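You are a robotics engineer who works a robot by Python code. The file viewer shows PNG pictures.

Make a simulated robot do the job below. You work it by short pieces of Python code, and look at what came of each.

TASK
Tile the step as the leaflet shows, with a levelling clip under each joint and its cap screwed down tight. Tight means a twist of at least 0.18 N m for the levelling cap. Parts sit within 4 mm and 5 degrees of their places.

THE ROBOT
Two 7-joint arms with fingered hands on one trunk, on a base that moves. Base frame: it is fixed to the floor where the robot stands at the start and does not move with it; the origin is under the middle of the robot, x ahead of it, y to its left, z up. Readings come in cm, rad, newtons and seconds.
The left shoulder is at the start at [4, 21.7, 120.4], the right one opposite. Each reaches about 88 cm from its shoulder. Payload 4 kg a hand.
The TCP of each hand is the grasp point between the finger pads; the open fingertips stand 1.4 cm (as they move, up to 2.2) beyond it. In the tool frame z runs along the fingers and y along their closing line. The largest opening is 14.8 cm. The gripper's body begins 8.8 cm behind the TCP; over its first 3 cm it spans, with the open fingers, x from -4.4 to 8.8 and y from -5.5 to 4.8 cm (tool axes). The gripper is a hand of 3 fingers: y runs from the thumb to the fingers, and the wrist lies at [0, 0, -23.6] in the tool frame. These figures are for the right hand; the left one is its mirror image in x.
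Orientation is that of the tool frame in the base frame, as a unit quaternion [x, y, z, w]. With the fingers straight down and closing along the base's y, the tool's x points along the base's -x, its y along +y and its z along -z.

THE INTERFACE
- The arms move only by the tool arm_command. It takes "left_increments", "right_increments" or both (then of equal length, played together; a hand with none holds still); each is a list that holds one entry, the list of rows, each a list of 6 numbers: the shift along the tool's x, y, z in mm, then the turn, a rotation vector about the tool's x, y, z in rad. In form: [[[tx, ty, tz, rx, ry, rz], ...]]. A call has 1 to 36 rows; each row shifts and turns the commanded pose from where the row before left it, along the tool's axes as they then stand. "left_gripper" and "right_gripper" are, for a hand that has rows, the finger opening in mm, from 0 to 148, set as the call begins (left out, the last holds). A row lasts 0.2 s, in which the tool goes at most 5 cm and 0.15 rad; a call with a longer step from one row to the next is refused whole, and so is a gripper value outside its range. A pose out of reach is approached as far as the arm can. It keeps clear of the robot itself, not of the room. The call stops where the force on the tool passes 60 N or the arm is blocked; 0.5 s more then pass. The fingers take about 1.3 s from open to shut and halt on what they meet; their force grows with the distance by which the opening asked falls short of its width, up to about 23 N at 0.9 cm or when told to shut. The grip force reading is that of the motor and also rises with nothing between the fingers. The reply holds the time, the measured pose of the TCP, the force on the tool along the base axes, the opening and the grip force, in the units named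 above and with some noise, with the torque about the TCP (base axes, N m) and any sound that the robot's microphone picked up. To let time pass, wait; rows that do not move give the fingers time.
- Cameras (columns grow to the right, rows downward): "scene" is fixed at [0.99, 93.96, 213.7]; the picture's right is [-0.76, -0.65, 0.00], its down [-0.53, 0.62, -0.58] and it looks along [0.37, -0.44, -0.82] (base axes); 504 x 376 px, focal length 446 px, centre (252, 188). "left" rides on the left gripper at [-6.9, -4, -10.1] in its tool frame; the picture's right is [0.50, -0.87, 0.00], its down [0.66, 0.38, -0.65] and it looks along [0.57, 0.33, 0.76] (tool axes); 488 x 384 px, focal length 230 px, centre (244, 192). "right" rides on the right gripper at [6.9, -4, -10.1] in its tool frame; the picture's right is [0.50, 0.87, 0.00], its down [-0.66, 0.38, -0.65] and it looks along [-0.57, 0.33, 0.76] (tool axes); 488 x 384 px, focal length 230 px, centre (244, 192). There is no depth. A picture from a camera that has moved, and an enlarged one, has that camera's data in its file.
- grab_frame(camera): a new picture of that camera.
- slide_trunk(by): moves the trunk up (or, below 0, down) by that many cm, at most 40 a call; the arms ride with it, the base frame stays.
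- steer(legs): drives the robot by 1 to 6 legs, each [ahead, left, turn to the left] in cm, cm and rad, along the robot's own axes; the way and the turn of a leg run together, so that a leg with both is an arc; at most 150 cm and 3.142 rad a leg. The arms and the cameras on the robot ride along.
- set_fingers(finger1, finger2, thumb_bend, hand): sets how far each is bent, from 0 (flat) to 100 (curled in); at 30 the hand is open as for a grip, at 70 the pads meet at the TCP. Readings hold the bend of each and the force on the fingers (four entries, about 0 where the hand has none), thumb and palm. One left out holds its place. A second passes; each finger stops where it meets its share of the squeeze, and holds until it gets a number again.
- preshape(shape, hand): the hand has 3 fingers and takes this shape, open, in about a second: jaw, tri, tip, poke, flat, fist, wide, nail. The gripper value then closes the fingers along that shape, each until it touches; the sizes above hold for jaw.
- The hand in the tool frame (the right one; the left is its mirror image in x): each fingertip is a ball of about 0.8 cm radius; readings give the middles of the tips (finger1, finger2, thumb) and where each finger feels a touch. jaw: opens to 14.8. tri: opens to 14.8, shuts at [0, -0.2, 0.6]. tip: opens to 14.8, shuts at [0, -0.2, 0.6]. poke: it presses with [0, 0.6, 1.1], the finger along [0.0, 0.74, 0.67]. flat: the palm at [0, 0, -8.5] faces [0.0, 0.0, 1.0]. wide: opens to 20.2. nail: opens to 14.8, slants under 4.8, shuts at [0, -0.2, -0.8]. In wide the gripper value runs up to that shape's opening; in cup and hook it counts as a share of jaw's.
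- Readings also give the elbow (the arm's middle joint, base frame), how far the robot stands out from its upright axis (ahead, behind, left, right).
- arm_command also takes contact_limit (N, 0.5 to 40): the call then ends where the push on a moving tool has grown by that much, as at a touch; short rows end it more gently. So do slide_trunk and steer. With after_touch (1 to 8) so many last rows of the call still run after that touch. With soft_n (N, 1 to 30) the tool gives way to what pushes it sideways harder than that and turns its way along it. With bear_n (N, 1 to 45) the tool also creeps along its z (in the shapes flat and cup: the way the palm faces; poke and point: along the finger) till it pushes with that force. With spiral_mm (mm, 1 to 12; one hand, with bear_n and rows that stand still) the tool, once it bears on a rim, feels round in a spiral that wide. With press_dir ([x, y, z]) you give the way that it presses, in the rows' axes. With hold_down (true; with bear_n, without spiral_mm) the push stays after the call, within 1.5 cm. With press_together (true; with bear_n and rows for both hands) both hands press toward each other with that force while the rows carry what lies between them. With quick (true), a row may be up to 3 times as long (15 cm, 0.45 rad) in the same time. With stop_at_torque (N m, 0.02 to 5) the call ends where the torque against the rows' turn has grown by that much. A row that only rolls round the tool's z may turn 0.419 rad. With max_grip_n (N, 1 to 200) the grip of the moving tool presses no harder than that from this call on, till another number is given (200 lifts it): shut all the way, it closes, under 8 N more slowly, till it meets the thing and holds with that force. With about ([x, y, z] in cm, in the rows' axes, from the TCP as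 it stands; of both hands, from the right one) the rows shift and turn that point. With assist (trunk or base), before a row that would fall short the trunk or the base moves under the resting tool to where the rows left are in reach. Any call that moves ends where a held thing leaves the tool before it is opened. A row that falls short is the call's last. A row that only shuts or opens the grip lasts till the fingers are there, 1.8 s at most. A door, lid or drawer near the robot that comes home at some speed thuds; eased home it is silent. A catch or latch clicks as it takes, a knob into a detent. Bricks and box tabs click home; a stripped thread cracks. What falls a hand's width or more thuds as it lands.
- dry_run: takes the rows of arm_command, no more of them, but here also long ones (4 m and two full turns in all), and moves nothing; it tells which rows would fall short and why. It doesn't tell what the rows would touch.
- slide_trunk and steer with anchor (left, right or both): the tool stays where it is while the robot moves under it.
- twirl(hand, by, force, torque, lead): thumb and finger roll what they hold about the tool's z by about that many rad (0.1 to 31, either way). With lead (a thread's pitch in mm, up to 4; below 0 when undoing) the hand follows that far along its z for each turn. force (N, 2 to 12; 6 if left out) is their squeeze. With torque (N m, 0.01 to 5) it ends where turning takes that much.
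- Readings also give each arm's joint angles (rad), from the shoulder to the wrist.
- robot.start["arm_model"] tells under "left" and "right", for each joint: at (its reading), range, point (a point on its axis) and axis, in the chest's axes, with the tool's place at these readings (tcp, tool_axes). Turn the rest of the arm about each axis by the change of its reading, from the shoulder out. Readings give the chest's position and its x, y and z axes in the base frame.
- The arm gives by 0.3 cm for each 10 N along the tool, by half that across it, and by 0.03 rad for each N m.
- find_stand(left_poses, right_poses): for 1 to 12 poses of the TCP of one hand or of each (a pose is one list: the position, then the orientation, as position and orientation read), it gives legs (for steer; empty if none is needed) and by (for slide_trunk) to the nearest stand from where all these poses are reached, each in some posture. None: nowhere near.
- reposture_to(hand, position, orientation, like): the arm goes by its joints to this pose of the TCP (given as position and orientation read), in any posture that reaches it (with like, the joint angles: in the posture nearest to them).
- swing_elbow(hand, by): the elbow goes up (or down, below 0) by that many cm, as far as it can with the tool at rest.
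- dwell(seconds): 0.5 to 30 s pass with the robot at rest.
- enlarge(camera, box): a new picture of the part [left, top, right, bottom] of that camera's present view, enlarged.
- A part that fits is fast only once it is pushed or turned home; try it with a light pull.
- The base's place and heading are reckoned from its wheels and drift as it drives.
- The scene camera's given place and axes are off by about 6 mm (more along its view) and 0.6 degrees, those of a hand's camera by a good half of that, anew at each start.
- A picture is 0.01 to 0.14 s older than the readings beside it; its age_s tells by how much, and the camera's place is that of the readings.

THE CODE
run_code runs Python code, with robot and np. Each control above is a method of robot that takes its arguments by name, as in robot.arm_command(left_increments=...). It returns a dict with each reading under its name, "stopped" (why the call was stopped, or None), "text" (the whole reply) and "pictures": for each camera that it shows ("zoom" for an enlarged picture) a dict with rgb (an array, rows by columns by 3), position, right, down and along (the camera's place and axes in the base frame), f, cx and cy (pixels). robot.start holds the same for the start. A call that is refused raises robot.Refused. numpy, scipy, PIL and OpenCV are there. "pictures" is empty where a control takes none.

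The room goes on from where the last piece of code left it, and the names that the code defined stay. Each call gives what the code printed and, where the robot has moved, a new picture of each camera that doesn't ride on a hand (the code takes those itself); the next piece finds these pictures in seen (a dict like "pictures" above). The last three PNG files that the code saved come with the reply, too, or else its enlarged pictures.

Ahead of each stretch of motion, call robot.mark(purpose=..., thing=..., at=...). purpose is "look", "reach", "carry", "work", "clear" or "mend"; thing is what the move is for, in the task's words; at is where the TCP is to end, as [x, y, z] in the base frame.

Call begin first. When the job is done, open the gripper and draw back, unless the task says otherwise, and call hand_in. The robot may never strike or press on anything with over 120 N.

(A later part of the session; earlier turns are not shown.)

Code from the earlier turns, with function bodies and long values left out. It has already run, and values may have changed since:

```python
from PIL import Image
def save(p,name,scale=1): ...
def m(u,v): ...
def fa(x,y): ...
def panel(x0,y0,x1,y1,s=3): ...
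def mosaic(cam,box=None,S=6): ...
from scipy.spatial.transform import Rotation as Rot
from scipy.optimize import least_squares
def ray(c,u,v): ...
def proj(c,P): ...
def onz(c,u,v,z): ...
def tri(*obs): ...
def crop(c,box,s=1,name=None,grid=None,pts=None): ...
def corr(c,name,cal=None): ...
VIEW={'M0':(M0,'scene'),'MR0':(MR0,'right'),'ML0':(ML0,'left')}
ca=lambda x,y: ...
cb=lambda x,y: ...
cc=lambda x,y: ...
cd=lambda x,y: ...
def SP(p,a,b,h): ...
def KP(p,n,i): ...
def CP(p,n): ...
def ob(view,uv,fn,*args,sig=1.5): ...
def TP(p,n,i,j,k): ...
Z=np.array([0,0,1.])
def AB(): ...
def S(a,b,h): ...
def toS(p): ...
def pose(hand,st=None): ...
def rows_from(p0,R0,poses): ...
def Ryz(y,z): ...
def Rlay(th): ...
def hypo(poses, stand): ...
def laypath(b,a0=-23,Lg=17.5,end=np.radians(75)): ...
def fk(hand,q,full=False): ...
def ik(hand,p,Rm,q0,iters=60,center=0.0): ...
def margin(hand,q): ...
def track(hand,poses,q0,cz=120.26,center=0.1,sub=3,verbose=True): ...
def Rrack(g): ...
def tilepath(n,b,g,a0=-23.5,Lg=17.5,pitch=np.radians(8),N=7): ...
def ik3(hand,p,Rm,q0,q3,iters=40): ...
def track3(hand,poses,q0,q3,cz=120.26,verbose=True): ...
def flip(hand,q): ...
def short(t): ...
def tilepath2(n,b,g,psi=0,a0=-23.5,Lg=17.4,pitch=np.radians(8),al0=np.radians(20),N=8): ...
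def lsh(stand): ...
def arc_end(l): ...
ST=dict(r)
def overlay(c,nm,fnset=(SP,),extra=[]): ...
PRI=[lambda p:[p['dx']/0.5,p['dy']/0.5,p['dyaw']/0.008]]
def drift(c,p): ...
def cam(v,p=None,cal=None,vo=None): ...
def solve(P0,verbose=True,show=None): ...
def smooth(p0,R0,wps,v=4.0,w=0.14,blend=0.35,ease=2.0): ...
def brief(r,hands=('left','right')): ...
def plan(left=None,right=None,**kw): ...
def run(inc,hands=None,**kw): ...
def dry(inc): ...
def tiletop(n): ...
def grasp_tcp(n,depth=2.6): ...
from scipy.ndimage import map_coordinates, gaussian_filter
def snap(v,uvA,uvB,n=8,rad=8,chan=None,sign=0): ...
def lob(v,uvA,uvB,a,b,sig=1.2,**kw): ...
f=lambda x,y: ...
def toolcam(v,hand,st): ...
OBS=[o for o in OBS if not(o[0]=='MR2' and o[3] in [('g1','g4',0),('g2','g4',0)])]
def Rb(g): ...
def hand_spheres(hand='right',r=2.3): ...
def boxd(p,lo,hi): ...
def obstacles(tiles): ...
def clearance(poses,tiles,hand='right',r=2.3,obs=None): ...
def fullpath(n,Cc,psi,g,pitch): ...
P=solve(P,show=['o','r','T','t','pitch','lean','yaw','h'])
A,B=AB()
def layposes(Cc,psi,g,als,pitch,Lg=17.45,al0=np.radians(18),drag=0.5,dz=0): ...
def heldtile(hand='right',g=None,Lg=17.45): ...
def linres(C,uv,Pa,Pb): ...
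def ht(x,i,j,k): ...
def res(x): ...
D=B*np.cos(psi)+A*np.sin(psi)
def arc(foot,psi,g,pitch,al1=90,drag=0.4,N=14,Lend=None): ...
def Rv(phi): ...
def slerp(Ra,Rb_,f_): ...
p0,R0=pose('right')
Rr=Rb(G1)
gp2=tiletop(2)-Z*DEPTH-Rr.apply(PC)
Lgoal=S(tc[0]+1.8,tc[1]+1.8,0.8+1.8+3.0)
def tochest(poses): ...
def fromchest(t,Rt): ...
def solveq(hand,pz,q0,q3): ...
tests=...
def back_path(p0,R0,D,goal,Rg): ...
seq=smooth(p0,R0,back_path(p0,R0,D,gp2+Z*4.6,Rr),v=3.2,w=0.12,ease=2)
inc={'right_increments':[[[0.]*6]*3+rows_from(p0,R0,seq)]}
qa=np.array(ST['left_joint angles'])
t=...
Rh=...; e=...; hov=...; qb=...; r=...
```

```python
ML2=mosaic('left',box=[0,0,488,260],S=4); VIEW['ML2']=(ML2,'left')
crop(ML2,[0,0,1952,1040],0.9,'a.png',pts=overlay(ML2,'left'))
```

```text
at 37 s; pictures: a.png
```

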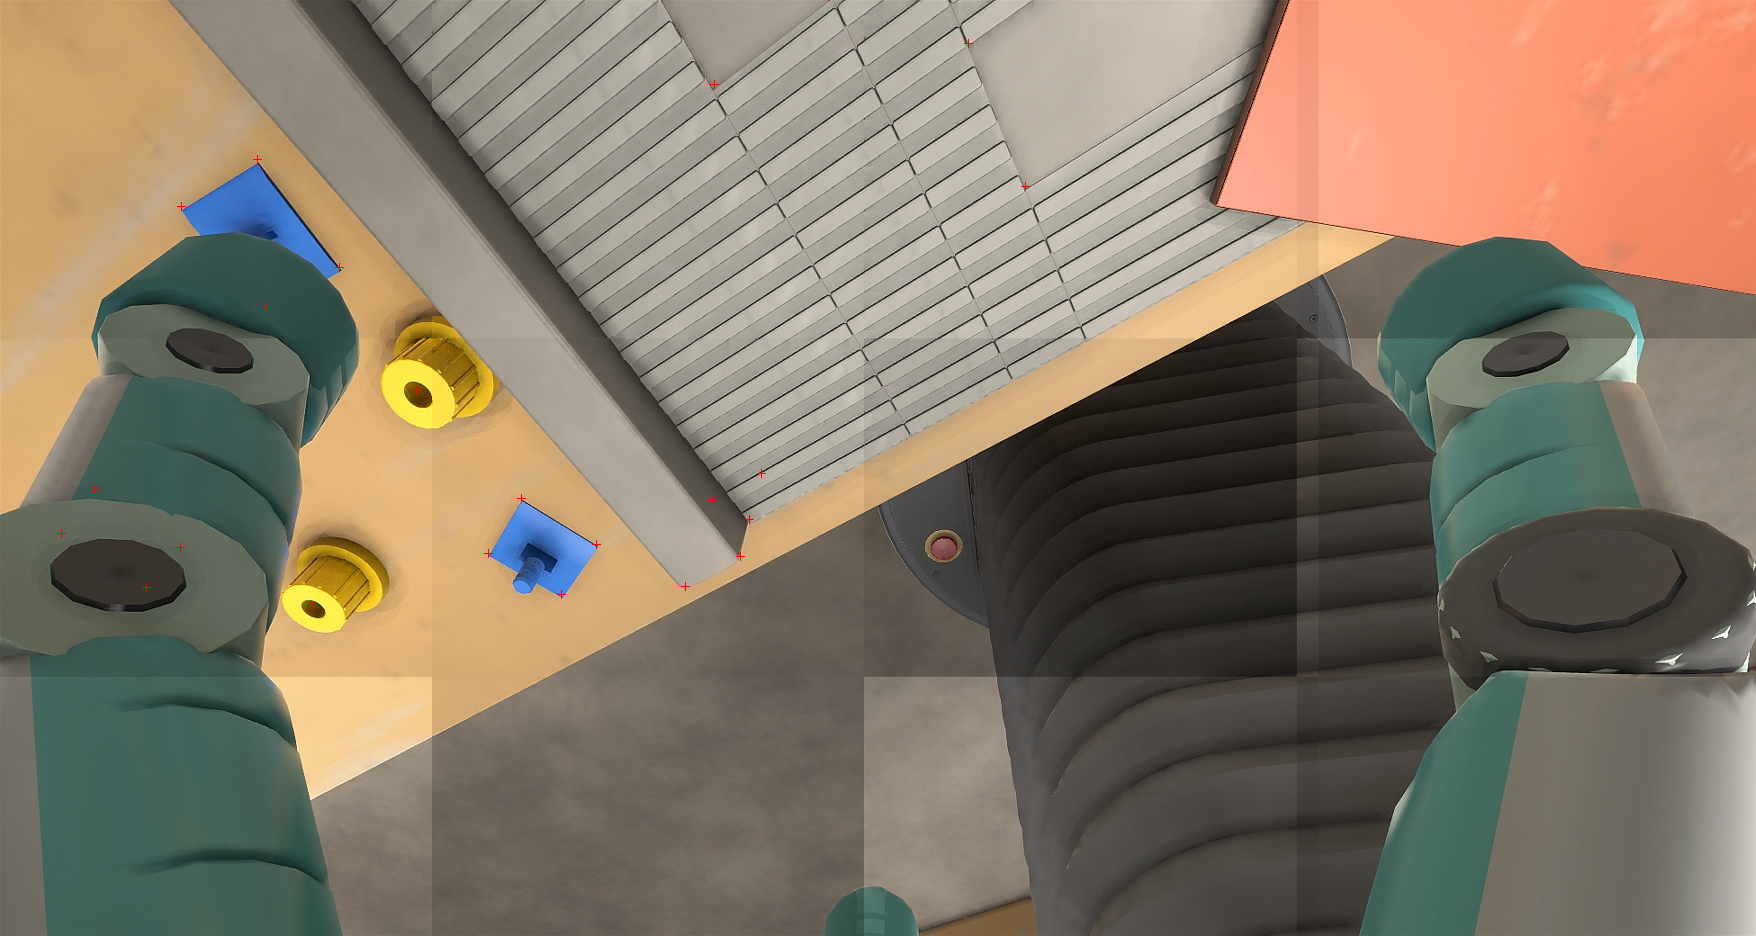

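```python
f=lambda x,y:(x/0.9,y/0.9)
for uv,i in zip([(523,500),(597,546),(562,596),(490,556)],[0,3,2,1]):
    best=min(range(4),key=lambda k:np.linalg.norm(proj(cam('ML2'),KP(P,1,k))-f(*uv))); ob('ML2',f(*uv),KP,1,best,sig=1.2)
for uv in [(259,163),(182,210),(341,271)]:
    best=min(range(4),key=lambda k:np.linalg.norm(proj(cam('ML2'),KP(P,2,k))-f(*uv))); ob('ML2',f(*uv),KP,2,best,sig=1.2)
ob('ML2',f(418,394),CP,1,sig=1); ob('ML2',f(313,609),CP,2,sig=1)
for uv,g_ in [((714,86),('g4','g2',0)),((968,44),('g5','g3',0)),((1025,188),('g6','g3',0)),((749,521),('L',0,0)),((683,588),('L','w','hw')),((740,558),('L',0,'hw'))]: ob('ML2',f(*uv),SP,*g_,sig=2.5)
lob('ML2',f(176,6),f(678,584),(SP,(0,'w','hw')),(SP,('L','w','hw')),n=5,rad=5,sig=2)
P=solve(P,show=['o','yaw','h','k','c']); A,B=AB()
zc=robot.enlarge(camera='scene',box=[230,130,370,235])['pictures']['zoom']
cs=[toS(onz(drift(corr(zc,'scene'),P),u/2,v/2,P['oz']+0.8)) for u,v in [(610,113),(795,395),(437,526),(272,235)]]; print(np.array(cs),np.mean(cs,0),toS(onz(cam('ML2'),*f(1216,206),P['oz']+0.8)))
goal=S(-32.8,-32.8,0.8+1.9+1.2)
robot.mark(purpose='reach',thing='first tile',at=(goal-Z*1.4).round(1).tolist())
inc=plan(left=[(goal+Z*5+B*2,Rv(104)),(goal,Rv(105))],v=3.6,ease=2); dry(inc)
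r=run(inc,left_gripper=92); print(r['left_fingertips'])
r=run(plan(left=[(goal-Z*2.2,Rv(105))],v=0.4,ease=0),contact_limit=4); print(r['left_fingertips'])
```

```text
ox 76.323±0.10; oy 46.579±0.14; oz 84.350±0.18; yaw 0.196±0.00; hw 3.027±0.06; hb 4.405±0.05; k1x 38.704±0.11; k1y 51.206±0.13; k1a 0.553±0.00; k2x 54.338±0.10; k2y 53.569±0.13; k2a 0.063±0.00; k3x 58.728±0.13; k3y 68.027±0.17; k3a 0.375±0.01; k4x 45.860±0.14; k4y 70.961±0.17; k4a 0.324±0.01; kw 3.977±0.01; c1x 47.957±0.10; c1y 49.628±0.12; c2x 40.927±0.13; c2y 61.427±0.15; c3x 46.449±0.15; c3y 79.368±0.19; ch 3.481±0.04
scene [-0.0413, 0.0778, -0.6435, 0.0064, 0.008, -0.0058] ± [0.251 0.269 0.337 0.002 0.002 0.002]
left [0.3132, 0.3279, 0.41, 0.0008, -0.0023, -0.0039] ± [0.117 0.139 0.148 0.002 0.002 0.002]
right [-0.0125, 0.0039, -0.573, -0.0048, -0.0053, 0.0006] ± [0.037 0.117 0.113 0.001 0.001 0.002]
rms 3.2678800772817462
   MR0 SP ('g6', 'g4', 0) [-6.183  3.034]
   ML2 SP ('g4', 'g2', 0) [125.089 -93.767]
[[-32.358 -48.758   0.8  ]
 [-48.1   -36.287   0.8  ]
 [-35.918 -20.439   0.8  ]
 [-20.512 -32.518   0.8  ]] [-34.222 -34.501   0.8  ] [-36.027 -20.504   0.8  ]
11 rows: every row is in reach
t 40.2 stopped: None | 
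left S [-32.88 -32.9    4.05] F [-0.7, 0.6, 0.0] M [-0.02, -0.01, 0.01] gap 9.14 grip 0.1 ff [0.1, 0.1, 0.1, 0.0, 0.0, 0.0] q [1.54, 0.16, -1.81, 1.62, -2.08, 1.57, 0.06]
   left joints allow a turn about the tool's z of [3.142, -3.316]
[[-4.6, 2.71, 0.56], [4.63, 2.7, 0.62], [-0.02, -5.42, 0.58]]
t 41.8 stopped: stopped in row 6 (left hand): the force on the tool changed by as much as was asked; the commanded pose now lies on the row's line, as far along as the tool got | 
left S [-32.63 -32.83   2.74] F [-0.1, -0.7, 1.4] M [-0.08, 0.0, -0.01] gap 9.21 grip 0.0 ff [0.0, 0.7, 0.0, 0.1, 0.7, 0.0] q [1.52, 0.16, -1.83, 1.61, -2.1, 1.56, 0.07]
   left_touch [None, [5.09, 2.4, 1.52], [0.02, -5.88, 1.41]]
   left joints allow a turn about the tool's z of [3.142, -3.316]
   stopped in row 6 (left hand) the force on the tool changed by as much as was asked; the commanded pose now lies on the row's line, as far along as the tool got
[[-4.6, 2.71, 0.56], [4.68, 2.72, 0.63], [-0.02, -5.42, 0.58]]
at 42 s; pictures: scene, 357_zoom.png
```

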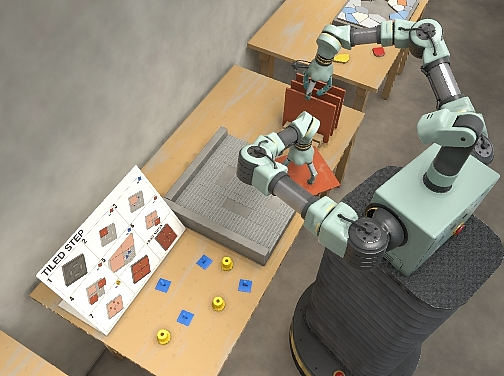

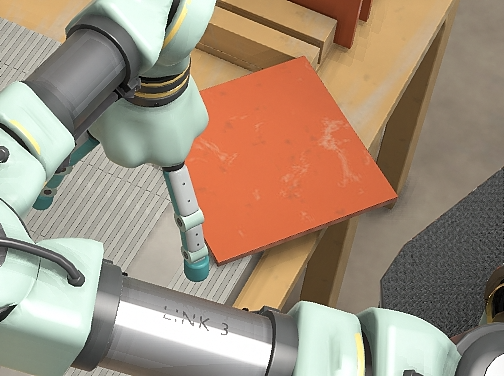

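```python
OBS=[o for o in OBS if not(o[0]=='ML2' and o[3]==('g4','g2',0))]; ob('ML2',f(714,86),SP,'g5',  'g1',0) if False else None
ML3=mosaic('left',S=3); VIEW['ML3']=(ML3,'left')
TL={'c':np.array([-34.25,-34.5]),'yaw':np.radians(-38.2)}
def tilecorners(c,yaw,h=0.8):
    R2=np.array([[np.cos(yaw),-np.sin(yaw)],[np.sin(yaw),np.cos(yaw)]])
    return [S(*(c+R2@np.array(v)),h) for v in [(10,10),(-10,10),(-10,-10),(10,-10)]]
def outline(cs,n=8): return [a+(b-a)*t for a,b in zip(cs,cs[1:]+cs[:1]) for t in np.arange(n)/n]
pl,Rl=pose('left')
crop(ML3,[0,0,1464,1152],1,'a.png',pts=[proj(cam('ML3'),x) for x in outline(tilecorners(TL['c'],TL['yaw']))+[pl+Rl.apply(t) for t in ST['left_fingertips']]+[pl+Rl.apply(t) for t in ST['left_touch'] if t]])
print([toS(onz(cam('ML2'),*f(714,86),P['oz']))])
```

```text
[array([-25.199,  -8.058,   0.   ])]
at 42 s; pictures: a.png
```

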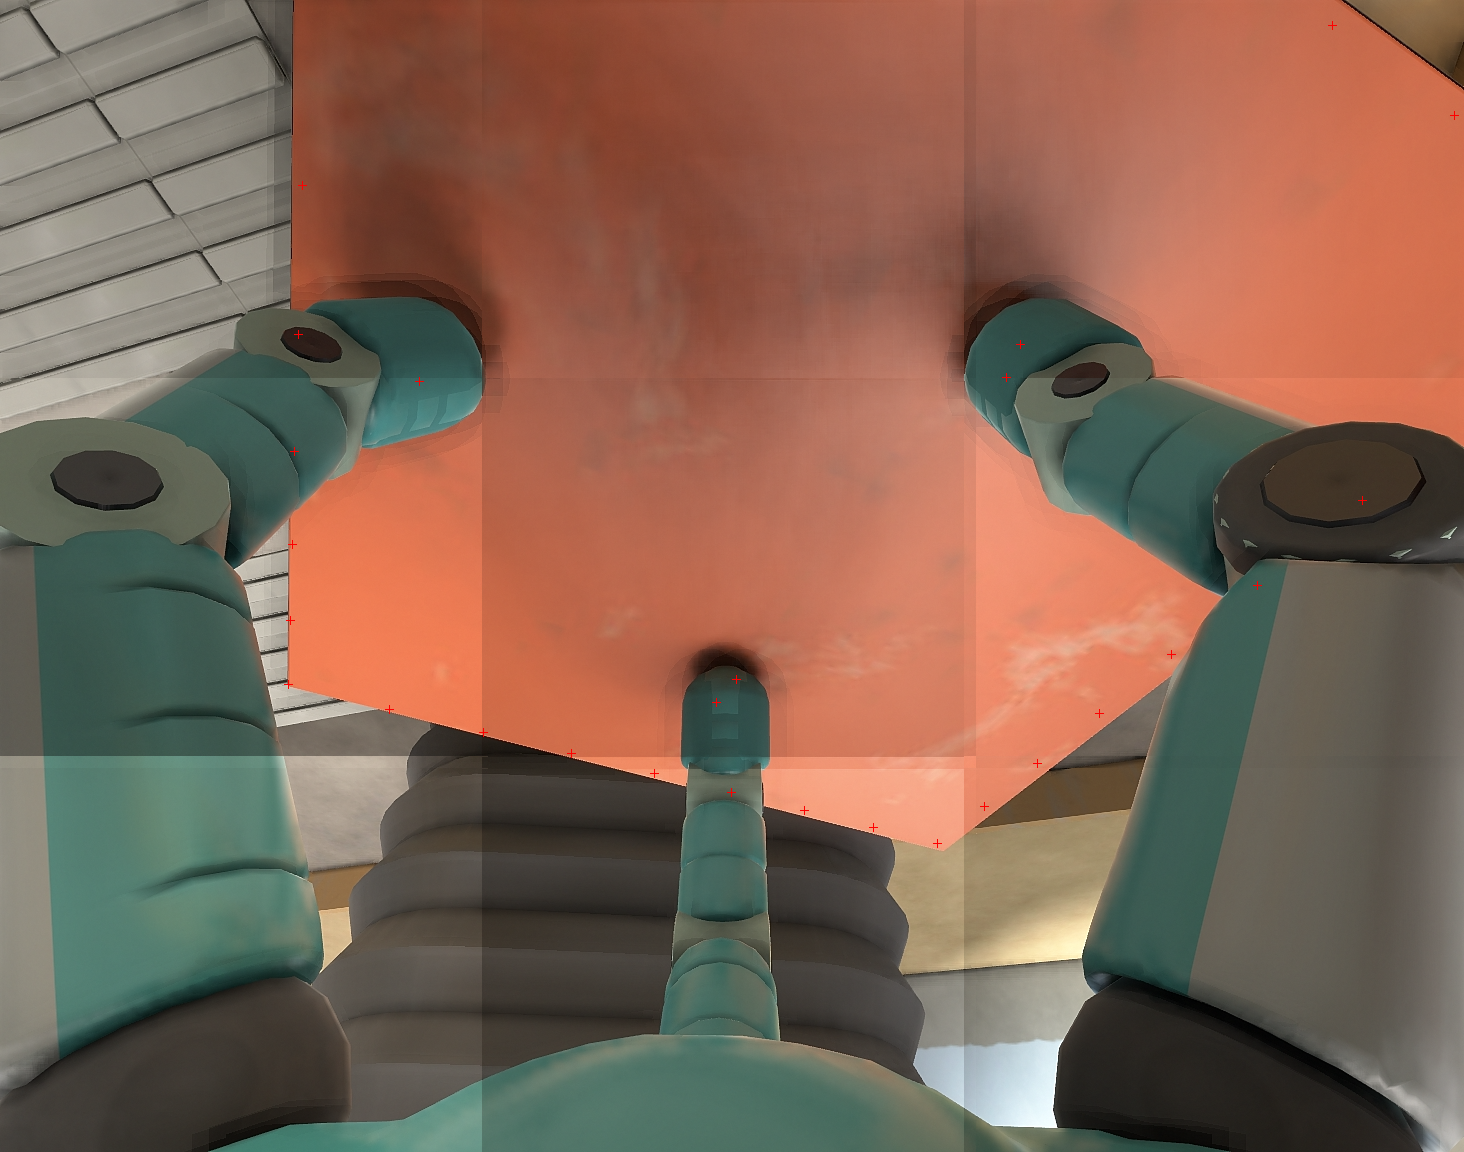

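```python
ob('ML2',f(714,86),SP,'g4','g1',0,sig=2.5)
def LT(p,n,i,j,k=1):  # lying tile n, corner (i,j), top (k=1) or bottom
    y=p[f'u{n}r']; c,s_=np.cos(y),np.sin(y); h=p['T']/2
    return SP(p,p[f'u{n}a']+h*(c*i-s_*j),p[f'u{n}b']+h*(s_*i+c*j),p['th']-(1-k)*0.8)
P.update(u0a=-34.25,u0b=-34.5,u0r=np.radians(-38.2),th=1.0)
VIEW['Z1']=(zc,'scene')
for uv,g_ in [((610,113),(1,-1)),((795,395),(-1,-1)),((437,526),(-1,1))]: ob('Z1',(uv[0]/2,uv[1]/2),LT,0,*g_,sig=0.8)
lob('ML3',(294,5),(291,300),(LT,(0,1,1)),(LT,(0,-1,1)),n=4,rad=5,sig=1.5); lob('ML3',(290,540),(288,680),(LT,(0,1,1)),(LT,(0,-1,1)),n=2,rad=5,sig=1.5)
lob('ML3',(295,687),(680,783),(LT,(0,-1,1)),(LT,(0,-1,-1)),n=4,rad=5,sig=1.5); lob('ML3',(770,806),(940,849),(LT,(0,-1,1)),(LT,(0,-1,-1)),n=2,rad=5,sig=1.5)
lob('ML3',(950,846),(1165,683),(LT,(0,-1,-1)),(LT,(0,1,-1)),n=4,rad=5,sig=1.5); lob('ML3',(1343,3),(1460,88),(LT,(0,1,-1)),(LT,(0,1,1)),n=3,rad=5,sig=1.5)
lob('ML2',f(1289,4),f(1218,200),(LT,(0,1,1)),(LT,(0,-1,1)),n=3,rad=3,sig=2); lob('ML2',f(1222,207),f(1450,245),(LT,(0,-1,1)),(LT,(0,-1,-1)),n=3,rad=4,sig=2); lob('ML2',f(1590,267),f(1750,293),(LT,(0,-1,1)),(LT,(0,-1,-1)),n=2,rad=4,sig=2)
PRI.append(lambda p:[(p['oz']+p['th']-85.62)/0.08,(p['th']-0.9)/0.1])
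P=solve(P,show=['o','yaw','h','u','th','T','r','g','L']); A,B=AB()
```

```text
ox 76.410±0.10; oy 46.612±0.10; oz 84.503±0.11; yaw 0.194±0.00; g1 -8.007±0.05; g2 -12.247±0.05; g3 -15.315±0.05; g4 -25.281±0.06; g5 -28.315±0.07; g6 -32.651±0.07; L -38.239±0.08; hw 3.023±0.06; hb 4.382±0.05; T 19.959±0.04; rx 71.209±0.05; ry -6.460±0.05; rz 81.370±0.11; ryaw 0.193±0.00; u0a -34.238±0.09; u0b -34.449±0.07; u0r -0.662±0.00; th 1.038±0.07
scene [-0.1971, -0.0023, -0.9536, 0.0065, 0.0086, -0.0047] ± [0.251 0.249 0.288 0.002 0.002 0.002]
left [0.3461, 0.4407, 0.3976, 0.0011, -0.0067, -0.0053] ± [0.085 0.1   0.077 0.002 0.002 0.002]
right [0.0006, 0.1266, -0.7147, -0.0048, -0.0061, 0.0018] ± [0.037 0.079 0.084 0.001 0.001 0.001]
rms 0.5739009560691939
at 42 s; pictures: none, as the robot has not moved
```

```python
def attach(c,yaw):
    p,R=pose('left'); Rz=Rot.from_rotvec(Z*yaw); o=S(c[0],c[1],0); return (Rz.inv().apply(p-o),Rz.inv()*R)
def handat(att,c,yaw):
    Rz=Rot.from_rotvec(Z*yaw); return (S(c[0],c[1],0)+Rz.apply(att[0]),Rz*att[1])
att=attach((P['u0a'],P['u0b']),P['u0r'])
robot.mark(purpose='carry',thing='first tile',at=handat(att,(-10.1,-10.1),0)[0].round(1).tolist())
c1,y1=(-27,-27),np.radians(-18)
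inc=plan(left=[handat(att,c1,y1)],v=1.2,w=0.06,ease=2); inc['left_increments'][0]=[[0.]*6]*4+inc['left_increments'][0]
r=run(inc,bear_n=16,hold_down=True); print(r['left_fingertips'])
V=robot.grab_frame(camera='left')['pictures']['left']; Cv=corr(V,'left')
crop(V,[0,0,488,384],2.5,'a.png',pts=[proj(Cv,x) for x in outline(tilecorners(np.array(c1),y1,P['th']))])
```

```text
t 45.3 stopped: None | 
left S [-26.39 -25.22   2.2 ] F [-1.3, -3.4, 14.2] M [-0.34, 0.48, 0.1] gap 9.11 grip 0.1 ff [0.0, 10.4, 0.1, 0.0, 3.5, 0.0] q [1.5, 0.38, -1.81, 1.63, -2.09, 1.55, 0.21]
   left_still pressing with 16
   left_touch [None, [5.25, 3.06, 1.37], [0.38, -5.74, 1.41]]
   left joints allow a turn about the tool's z of [3.316, -3.316]
[[-4.38, 2.59, 0.59], [5.22, 2.6, 0.45], [-0.02, -5.36, 0.62]]
at 45 s; pictures: scene, a.png
```

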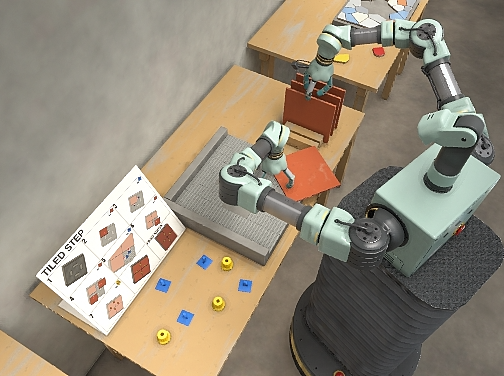

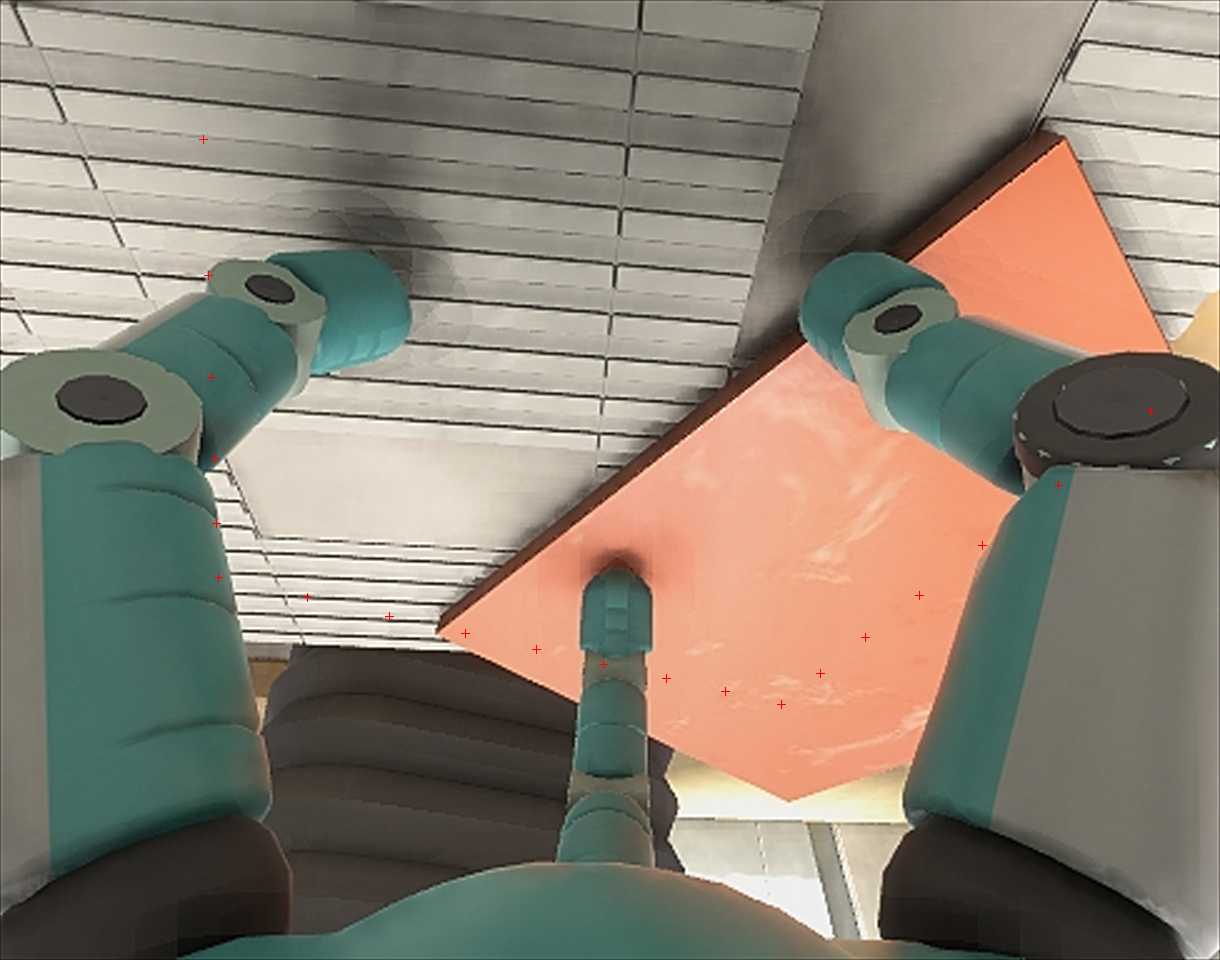

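```python
def fit_tile(views,c0,y0,rad_cm=0.5,h=None,minc=25,verbose=True,fixyaw=False):
    """fit a lying tile's top outline; views: calibrated cameras with rgb"""
    h=P['th'] if h is None else h; x=np.array([c0[0],c0[1],y0],float)
    def red(im): 
        im=im.astype(np.float32); return im[...,0]-0.5*(im[...,1]+im[...,2])
    for it,rc in enumerate([rad_cm,rad_cm/2,0.12]):
        cs=tilecorners(x[:2],x[2],h); obs=[]
        for C in views:
            im=C['rgb'].astype(np.float32); H,W=im.shape[:2]
            for k in range(4):
                a,b=cs[k],cs[(k+1)%4]; e=(b-a)/20; nout=np.array([e[1],-e[0],0]); 
                if nout@(a-S(x[0],x[1],h))<0: nout=-nout
                side_seen=(C['position']-a)@nout>0
                for t in np.arange(0.8,19.5,0.8):
                    X=a+e*t-(Z*0.78 if side_seen else 0)
                    if (X-C['position'])@C['along']<3: continue
                    ds=np.linspace(-rc-0.15,rc+0.15,61); uv=proj(C,X[None,None]+ds[:,None,None]*nout+np.linspace(-0.15,0.15,5)[None,:,None]*e)
                    if uv.min()<2 or uv[...,0].max()>W-2 or uv[...,1].max()>H-2: continue
                    pr=np.stack([map_coordinates(im[...,j],[uv[...,1]-0.5,uv[...,0]-0.5],order=1).mean(1) for j in range(3)],1)
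                    isred=(pr[:,0]>1.28*pr[:,1])&(pr[:,1]-pr[:,2]<0.6*(pr[:,0]-pr[:,1]))
                    teal=(pr[:,1]>pr[:,0]*1.03)|(pr[:,2]>pr[:,0]*1.15)
                    if not isred[:5].all() or isred[-5:].any() or teal.any(): continue
                    rr=(pr[:,0]-pr[:,1])/(pr[:,0]+8); g=-np.gradient(gaussian_filter(rr,1.5)); i=g[3:-3].argmax()+3
                    obs.append((C,uv[i,2],k,side_seen))
        def res(x):
            cs=tilecorners(x[:2],x[2],h); r=[]
            for C,uv,k,ss in obs:
                dz=Z*0.78 if ss else 0; X=onz(C,uv[0],uv[1],cs[0][2]-(0.78 if ss else 0)); e=(cs[(k+1)%4]-cs[k])/20
                r.append(np.cross(e,X-cs[k])[2])
            return np.array(r+[(x[0]-c0[0])*0.003,(x[1]-c0[1])*0.003,(x[2]-y0)*0.03])
        so=least_squares(res,x,loss='cauchy',f_scale=0.05); x=so.x
    if verbose:
        ks=np.array([o[2] for o in obs]); print('tile',x[:2].round(3),'yaw %.2f'%np.degrees(x[2]),{k:(int((ks==k).sum()),round(float(np.median(so.fun[:-3][ks==k])),3)) for k in range(4) if (ks==k).any()},'mad %.3f'%np.median(np.abs(so.fun[:-3])))
    return x[:2],x[2]
def look(hand,box=None,S_=3):
    M=mosaic(hand,box=box,S=S_); C=corr(M,hand); C['raw']=M
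    return drift(C,P) if hand=='scene' else C
Cl=look('left'); c0,y0=fit_tile([Cl],(P['u0a'],P['u0b']),P['u0r'],rad_cm=1.0)
def straddle(c,yaw,back=0.0,r=8.2,h=1.9,phi_off=120):
    dg=yaw+np.pi/4; u=np.array([np.cos(dg),np.sin(dg)])
    corner=np.asarray(c)-u*10*np.sqrt(2)
    line=r*np.sqrt(3)/2-0.85*np.sqrt(2)   # pair line ahead of the corner
    ctr=corner+u*(line-r/2-back)
    return S(ctr[0],ctr[1],h),Rv(np.degrees(dg)+phi_off)
pS,RS=straddle(c0,y0,back=0.7); print(toS(pS))
pl,Rl=pose('left')
inc=plan(left=[(pl+Z*3,Rl),(pS+Z*3.3,RS),(pS,RS)],v=3.5,ease=2,blend=0.6); dry(inc)
path=[straddle((-30,-31.5),np.radians(-25)),straddle((-23,-25),np.radians(-3)),straddle((-10,-10),0)]
print(short(robot.dry_run(left_increments=[rows_from(pl,Rl,[(pS,RS)]+path)])['text']))
```

```text
tile [-34.49  -34.327] yaw -39.79 {0: (15, -0.003), 1: (18, -0.003), 3: (6, -0.042)} mad 0.030
[-47.479 -35.511   1.9  ]
11 rows: every row is in reach
every row is in reach
at 45 s; pictures: scene, 396_zoom.png, 397_zoom.png, 398_zoom.png
```

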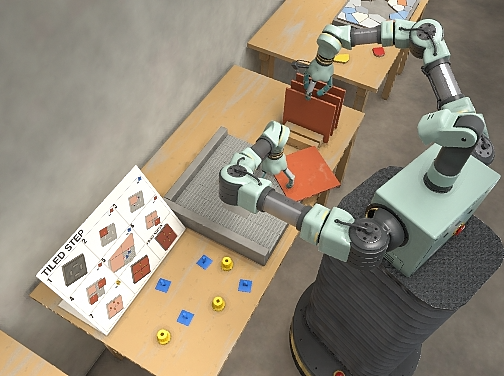

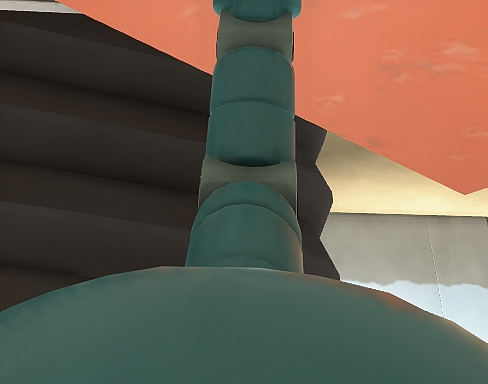

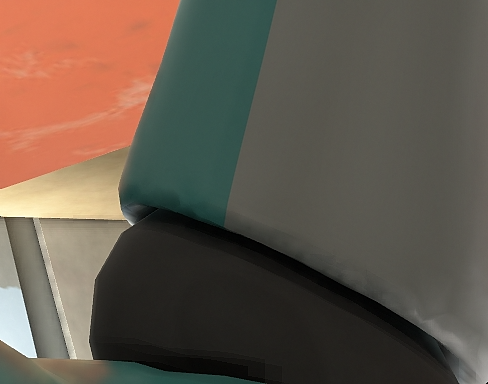

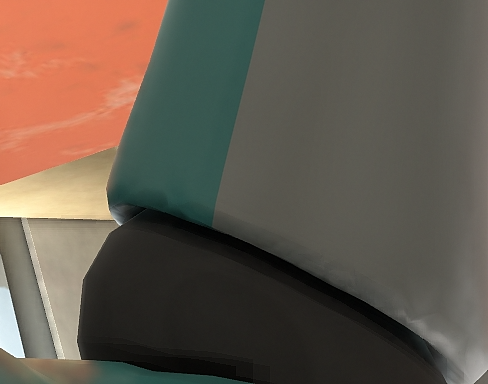

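```python
def tiny(): Image.new('RGB',(8,8)).save('t.png')
robot.mark(purpose='mend',thing='first tile (new hold: push its edges)',at=pS.round(1).tolist())
r=run(inc,left_gripper=148); print(r['left_fingertips'])
Cl=look('left'); c0,y0=fit_tile([Cl],c0,y0,rad_cm=0.6)
pl,Rl=pose('left'); R2=np.array([[np.cos(y0),np.sin(y0)],[-np.sin(y0),np.cos(y0)]])
for t in r['left_fingertips']: x=toS(pl+Rl.apply(t)); print(x,R2@(x[:2]-c0))
crop(Cl,[0,0,1464,1152],0.7,'a.png',pts=[proj(Cl,x) for x in outline(tilecorners(c0,y0,P['th']))])
```

```text
t 48.9 stopped: None | 
left S [-47.13 -35.14   0.59] F [0.0, 0.4, 0.4] M [0.01, 0.0, -0.02] gap 14.66 grip 0.0 ff [0.0, 0.0, 0.0, 0.0, 0.0, 0.0] q [1.43, -0.04, -1.82, 1.84, -2.29, 1.67, 0.81]
   left joints allow a turn about the tool's z of [4.014, -2.618]
[[-7.13, 4.08, 0.56], [7.15, 4.13, 0.61], [-0.02, -8.22, 0.58]]
tile [-34.34  -34.649] yaw -38.28 {1: (13, 0.001), 2: (10, -0.001)} mad 0.011
[-43.664 -27.683   0.185] [-11.635  -0.309]
[-55.347 -35.889  -0.143] [-15.72  -13.988]
[-42.36  -41.829  -0.032] [ -1.847 -10.604]
at 49 s; pictures: scene, a.png
```

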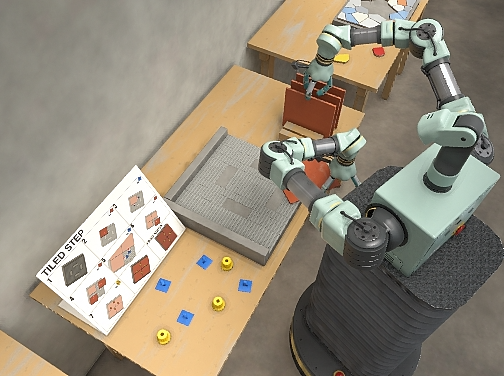

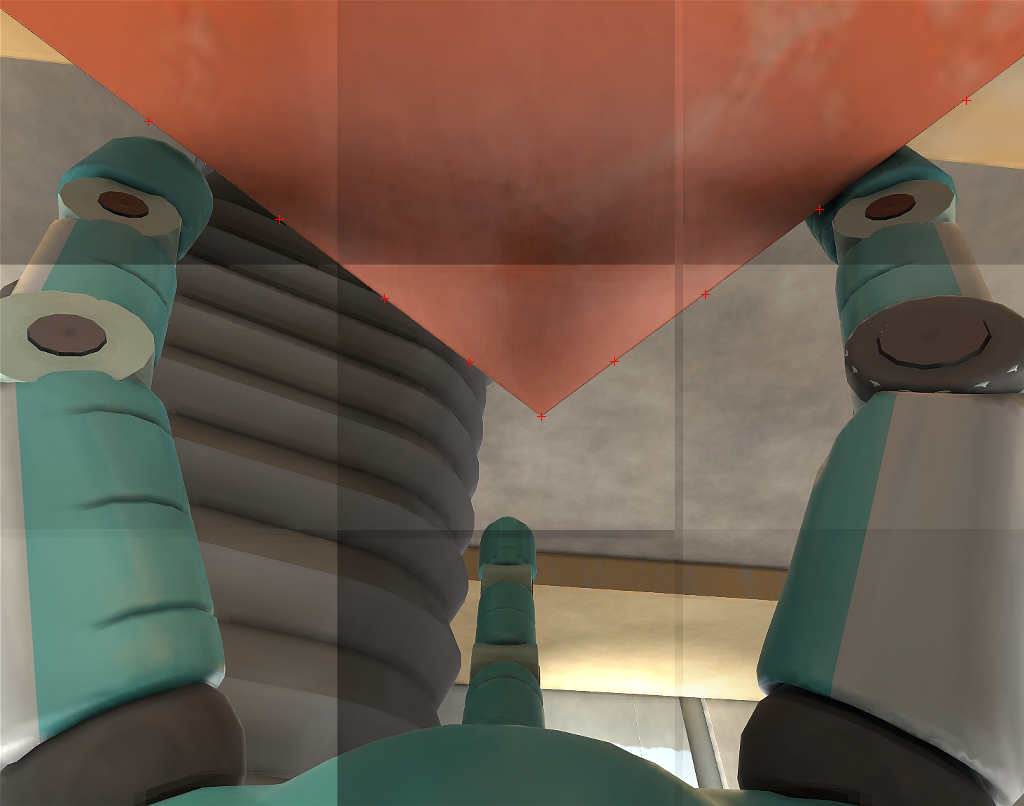

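```python
pS,RS=straddle(c0,y0,back=0.55); pl,Rl=pose('left'); print(toS(pS),np.degrees((Rl.inv()*RS).as_rotvec()))
r=run(plan(left=[(pS*[1,1,0]+[0,0,pl[2]+0.5],RS),(pS,RS)],v=0.7,ease=1))
pl,Rl=pose('left'); R2=np.array([[np.cos(y0),np.sin(y0)],[-np.sin(y0),np.cos(y0)]])
for t in r['left_fingertips']: x=toS(pl+Rl.apply(t)); print(x,R2@(x[:2]-c0))
def pushpath(c0,y0,c1,turn_len,lead=25,n=40):
    """tile centre path from c0 to c1; the turn to yaw 0 is done within turn_len"""
    out=[]; c=np.array(c0,float); ds=1.0; s_=0
    while s_<turn_len-1e-6:
        s_+=ds; y=y0*(1-s_/turn_len); hd=y+np.pi/4+np.radians(lead)*(1-0.6*s_/turn_len)
        c=c+ds*np.array([np.cos(hd),np.sin(hd)]); out.append((c.copy(),y))
    L=np.linalg.norm(np.array(c1)-c); k=int(np.ceil(L))
    return out+[(c+(np.array(c1)-c)*i/k,0.) for i in range(1,k+1)]
tp=pushpath(c0,y0,(-10.05,-10.05),18); print([(np.round(c,1).tolist(),round(np.degrees(y))) for c,y in tp[::4]])
robot.mark(purpose='carry',thing='first tile',at=straddle((-10.05,-10.05),0)[0].round(1).tolist())
r=run(plan(left=[straddle(c0,y0)]+[straddle(c,y) for c,y in tp[:7]],v=0.5,ease=0,blend=0),contact_limit=18)
Cl=look('left',box=[0,0,488,256]); c1,y1=fit_tile([Cl],*tp[6],rad_cm=1.2); print(tp[6][0],np.degrees(tp[6][1]))
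crop(Cl,[0,0,1464,768],0.7,'a.png',pts=[proj(Cl,x) for x in outline(tilecorners(c1,y1,P['th']))])
```

```text
[-47.145 -36.157   1.9  ] [ 0.257  1.117 -1.426]
t 50.2 stopped: None | 
left S [-47.22 -36.3    2.07] F [-0.6, 0.3, -0.5] M [0.01, 0.02, 0.01] gap 14.66 grip 0.0 ff [0.0, 0.0, 0.0, 0.1, 0.1, 0.1] q [1.44, -0.05, -1.78, 1.82, -2.26, 1.68, 0.82]
   left joints allow a turn about the tool's z of [4.014, -2.618]
[-43.939 -28.775   1.484] [-11.173  -1.336]
[-55.422 -37.265   1.471] [-14.928 -15.114]
[-42.295 -42.887   1.495] [ -1.14  -11.395]
[([-33.5, -34.1], -36), ([-30.3, -31.7], -28), ([-27.3, -29.1], -19), ([-24.5, -26.2], -11), ([-22.1, -23.0], -2), ([-19.5, -20.1], 0), ([-16.8, -17.2], 0), ([-14.1, -14.3], 0), ([-11.4, -11.5], 0)]
t 53.9 stopped: None | 
left S [-40.22 -35.02   2.12] F [-1.6, -0.1, 3.7] M [0.01, -0.13, 0.0] gap 14.76 grip 0.0 ff [1.4, 0.0, 0.1, 0.0, 2.2, 0.1] q [1.44, 0.06, -1.76, 1.73, -2.24, 1.68, 0.87]
   left_touch [[-7.03, 4.08, 1.24], None, [-0.02, -8.24, 1.37]]
   left joints allow a turn about the tool's z of [4.014, -2.618]
tile [-29.012 -31.056] yaw -23.59 {2: (1, -0.0)} mad 0.000
[-28.748 -30.451] -23.395823858966963
at 54 s; pictures: scene, a.png
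```

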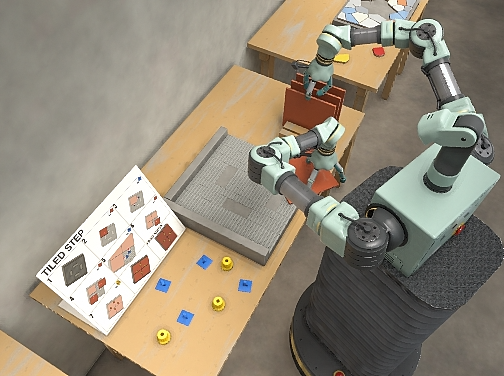

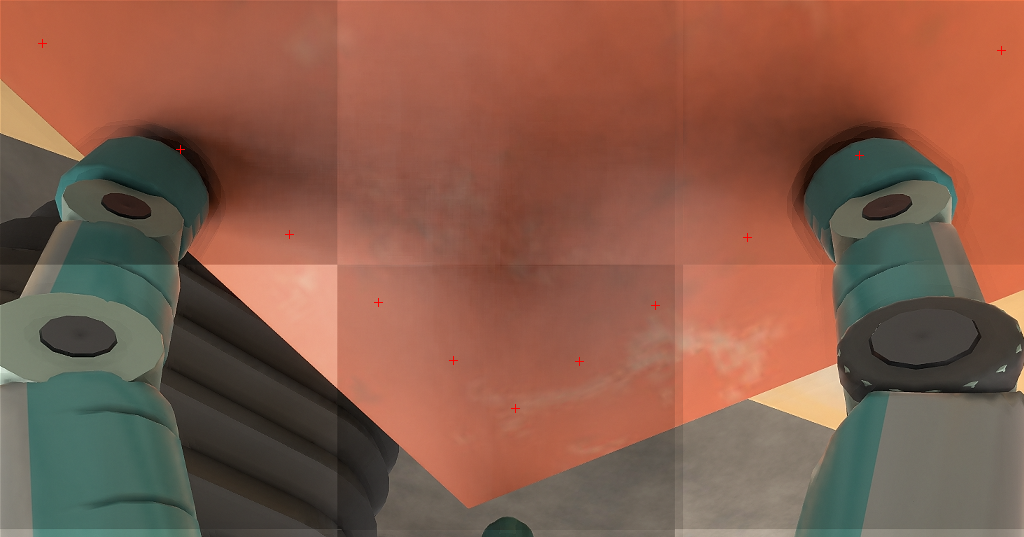

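```python
Cs=look('scene',box=[230,110,380,240],S_=6); Cl=look('left')
crop(Cs,[0,0,900,780],1.2,'b.png',pts=[proj(Cs,x) for x in outline(tilecorners(c0,y0,P['th']))])
crop(Cl,[0,0,1464,1152],0.7,'a.png',pts=[proj(Cl,x) for x in outline(tilecorners(c0,y0,P['th']))])
```

```text
at 54 s; pictures: b.png, a.png
```

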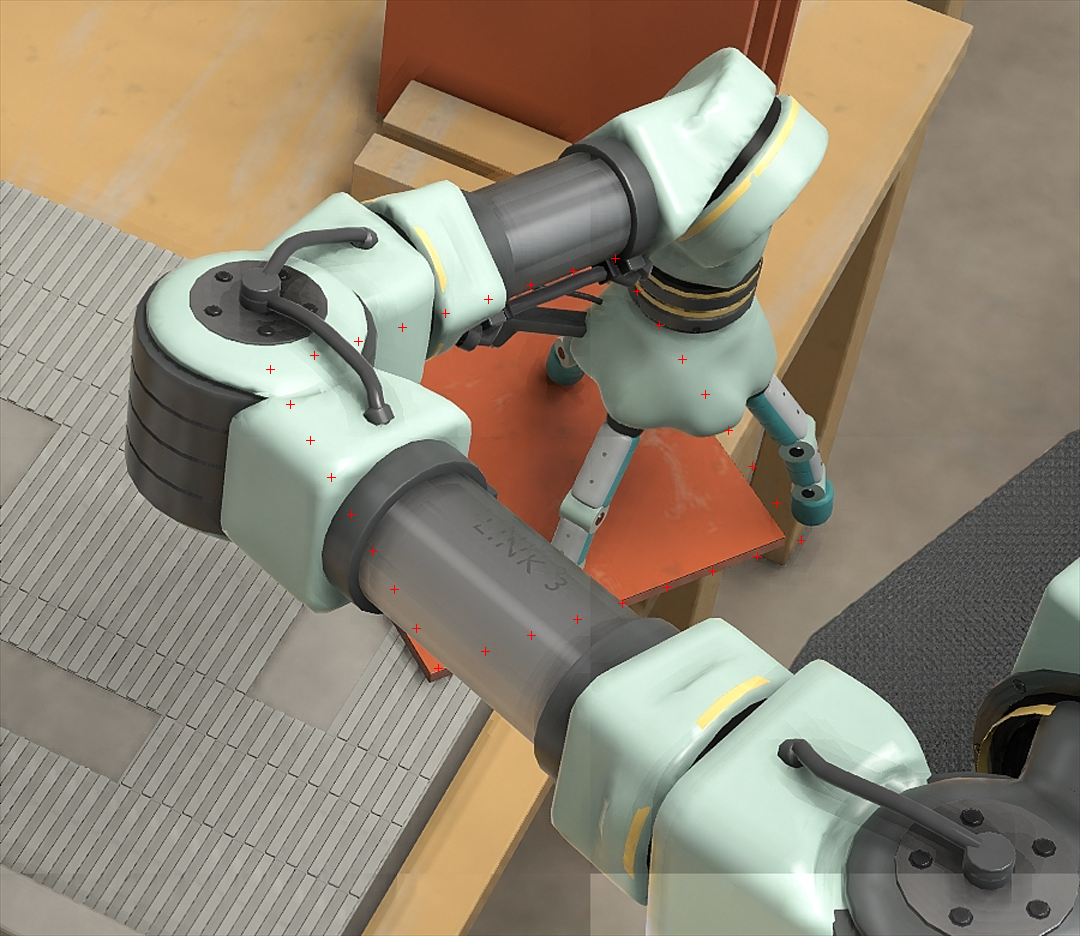

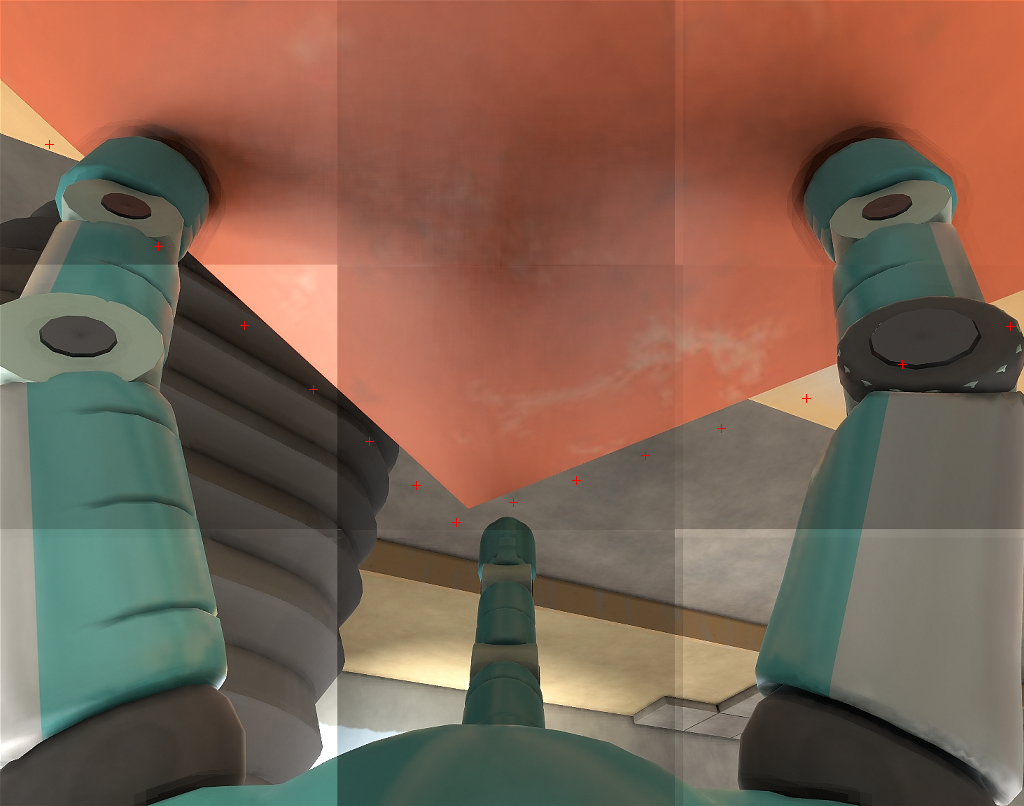

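```python
f7=lambda x,y:(x/0.7,y/0.7)
def t6(x,i,j,k=1): return S(x[0],x[1],x[2])+(Rot.from_rotvec(A*x[3]+B*x[4])*Rot.from_rotvec(Z*x[5])).apply(A*10*i+B*10*j-Z*0.8*(1-k))
E=[(snap(Cl,f7(3,81),f7(78,151),n=3,rad=5),(-1,1),(-1,-1)),(snap(Cl,f7(195,257),f7(464,504),n=5,rad=5),(-1,1),(-1,-1)),(snap(Cl,f7(473,507),f7(830,368),n=5,rad=5),(-1,-1),(1,-1)),(snap(Cl,f7(990,305),f7(1020,293),n=2,rad=5),(-1,-1),(1,-1))]
def res(x): return np.concatenate([linres(Cl,uv,t6(x,*a),t6(x,*b)) for uv,a,b in E]+[proj(Cs,t6(x,-1,-1))-np.array([785,538])/1.2,proj(Cs,t6(x,-1,1))-np.array([431,676])/1.2])
so=least_squares(res,[c0[0],c0[1],1.04,0,0,y0]); x=so.x; print(x[:3],np.degrees(x[3:]),np.abs(so.fun).max())
for i,j in [(1,1),(-1,1),(-1,-1),(1,-1)]: print(toS(t6(x,i,j)))
pl,Rl=pose('left')
for t in ST['left_fingertips']: print(toS(pl+Rl.apply(t)))
print([l for l in ST['text'].split('\n') if 'sound' in l or 'heard' in l])
```

```text
[-33.624 -34.251   0.853] [ -0.706   0.011 -36.034] 3.4726665508947008
[-19.655 -32.047   0.823]
[-35.828 -20.283   0.681]
[-47.593 -36.455   0.883]
[-31.42  -48.219   1.025]
[-38.995 -26.896   1.587]
[-47.894 -38.064   1.473]
[-33.76  -40.104   1.54 ]
[]
at 54 s; pictures: none, as the robot has not moved
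```

```python
c0,y0=np.array([x[0],x[1]]),x[5]
PRI[-1]=lambda p:[(p['oz']+p['th']-85.45)/0.08,(p['th']-0.88)/0.08]
P=solve(P,show=['o','yaw','th']); A,B=AB()
HP=85.98-P['oz']; print('push height',HP)
pS,RS=straddle(c0,y0,back=0.7,h=HP); pl,Rl=pose('left')
robot.mark(purpose='mend',thing='first tile (tips lower at its edges)',at=pS.round(1).tolist())
r=run(plan(left=[(pl+Z*1.0,Rl),(pS+Z*1.5,RS),(pS,RS)],v=1.6,ease=1,blend=0.5))
Cl=look('left',box=[0,0,488,256]); c0,y0=fit_tile([Cl],c0,y0,rad_cm=0.6)
pl,Rl=pose('left'); R2=np.array([[np.cos(y0),np.sin(y0)],[-np.sin(y0),np.cos(y0)]])
for t in r['left_fingertips']: x=toS(pl+Rl.apply(t)); print(x,R2@(x[:2]-c0))
tp=pushpath(c0,y0,(-10.05,-10.05),18)
robot.mark(purpose='carry',thing='first tile',at=straddle((-10.05,-10.05),0,h=HP)[0].round(1).tolist())
r=run(plan(left=[straddle(c0,y0,h=HP)]+[straddle(c,y,h=HP) for c,y in tp[:3]],v=0.5,ease=0,blend=0),contact_limit=15)
Cl=look('left',box=[0,0,488,256]); c1,y1=fit_tile([Cl],*tp[2],rad_cm=1.2); print(tp[2][0],np.degrees(tp[2][1]))
crop(Cl,[0,0,1464,768],0.7,'a.png',pts=[proj(Cl,x) for x in outline(tilecorners(c1,y1,P['th']))])
```

```text
ox 76.411±0.10; oy 46.624±0.10; oz 84.409±0.10; yaw 0.194±0.00; th 1.001±0.07
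scene [-0.1848, 0.0454, -0.9043, 0.0064, 0.0085, -0.0049] ± [0.25  0.25  0.284 0.002 0.002 0.002]
left [0.3559, 0.3596, 0.4806, 0.001, -0.0068, -0.0059] ± [0.085 0.094 0.072 0.002 0.002 0.002]
right [0.002, 0.0625, -0.6485, -0.0049, -0.0059, 0.0016] ± [0.037 0.074 0.079 0.001 0.001 0.001]
rms 0.5760487729527489
push height 1.5713580613235365
t 55.8 stopped: None | 
left S [-46.37 -36.2    1.35] F [-0.5, -0.5, 0.2] M [0.0, 0.0, -0.01] gap 14.76 grip 0.1 ff [0.0, 0.0, 0.0, 0.0, 0.0, 0.1] q [1.43, -0.04, -1.79, 1.79, -2.26, 1.67, 0.83]
   left joints allow a turn about the tool's z of [4.014, -2.618]
tile [-33.48  -34.284] yaw -36.34 {1: (12, -0.004), 2: (14, -0.0)} mad 0.008
[-43.529 -28.603   0.723] [-11.461  -1.378]
[-54.527 -37.489   0.774] [-15.055 -15.054]
[-41.182 -42.571   0.757] [ -1.294 -11.239]
t 57.8 stopped: None | 
left S [-43.15 -35.75   1.6 ] F [-1.9, -2.8, -0.1] M [0.0, -0.03, -0.18] gap 14.71 grip 0.1 ff [0.5, 0.0, 0.1, 0.0, 2.6, 0.1] q [1.44, 0.01, -1.78, 1.76, -2.25, 1.66, 0.84]
   left_touch [[-7.39, 3.33, 0.6], None, [-0.55, -8.11, 0.61]]
   left joints allow a turn about the tool's z of [4.014, -2.618]
tile [-31.11  -32.971] yaw -32.49 {1: (12, -0.004), 2: (13, 0.002)} mad 0.008
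[-31.054 -32.52 ] -30.28323233213252
at 58 s; pictures: scene, a.png
```

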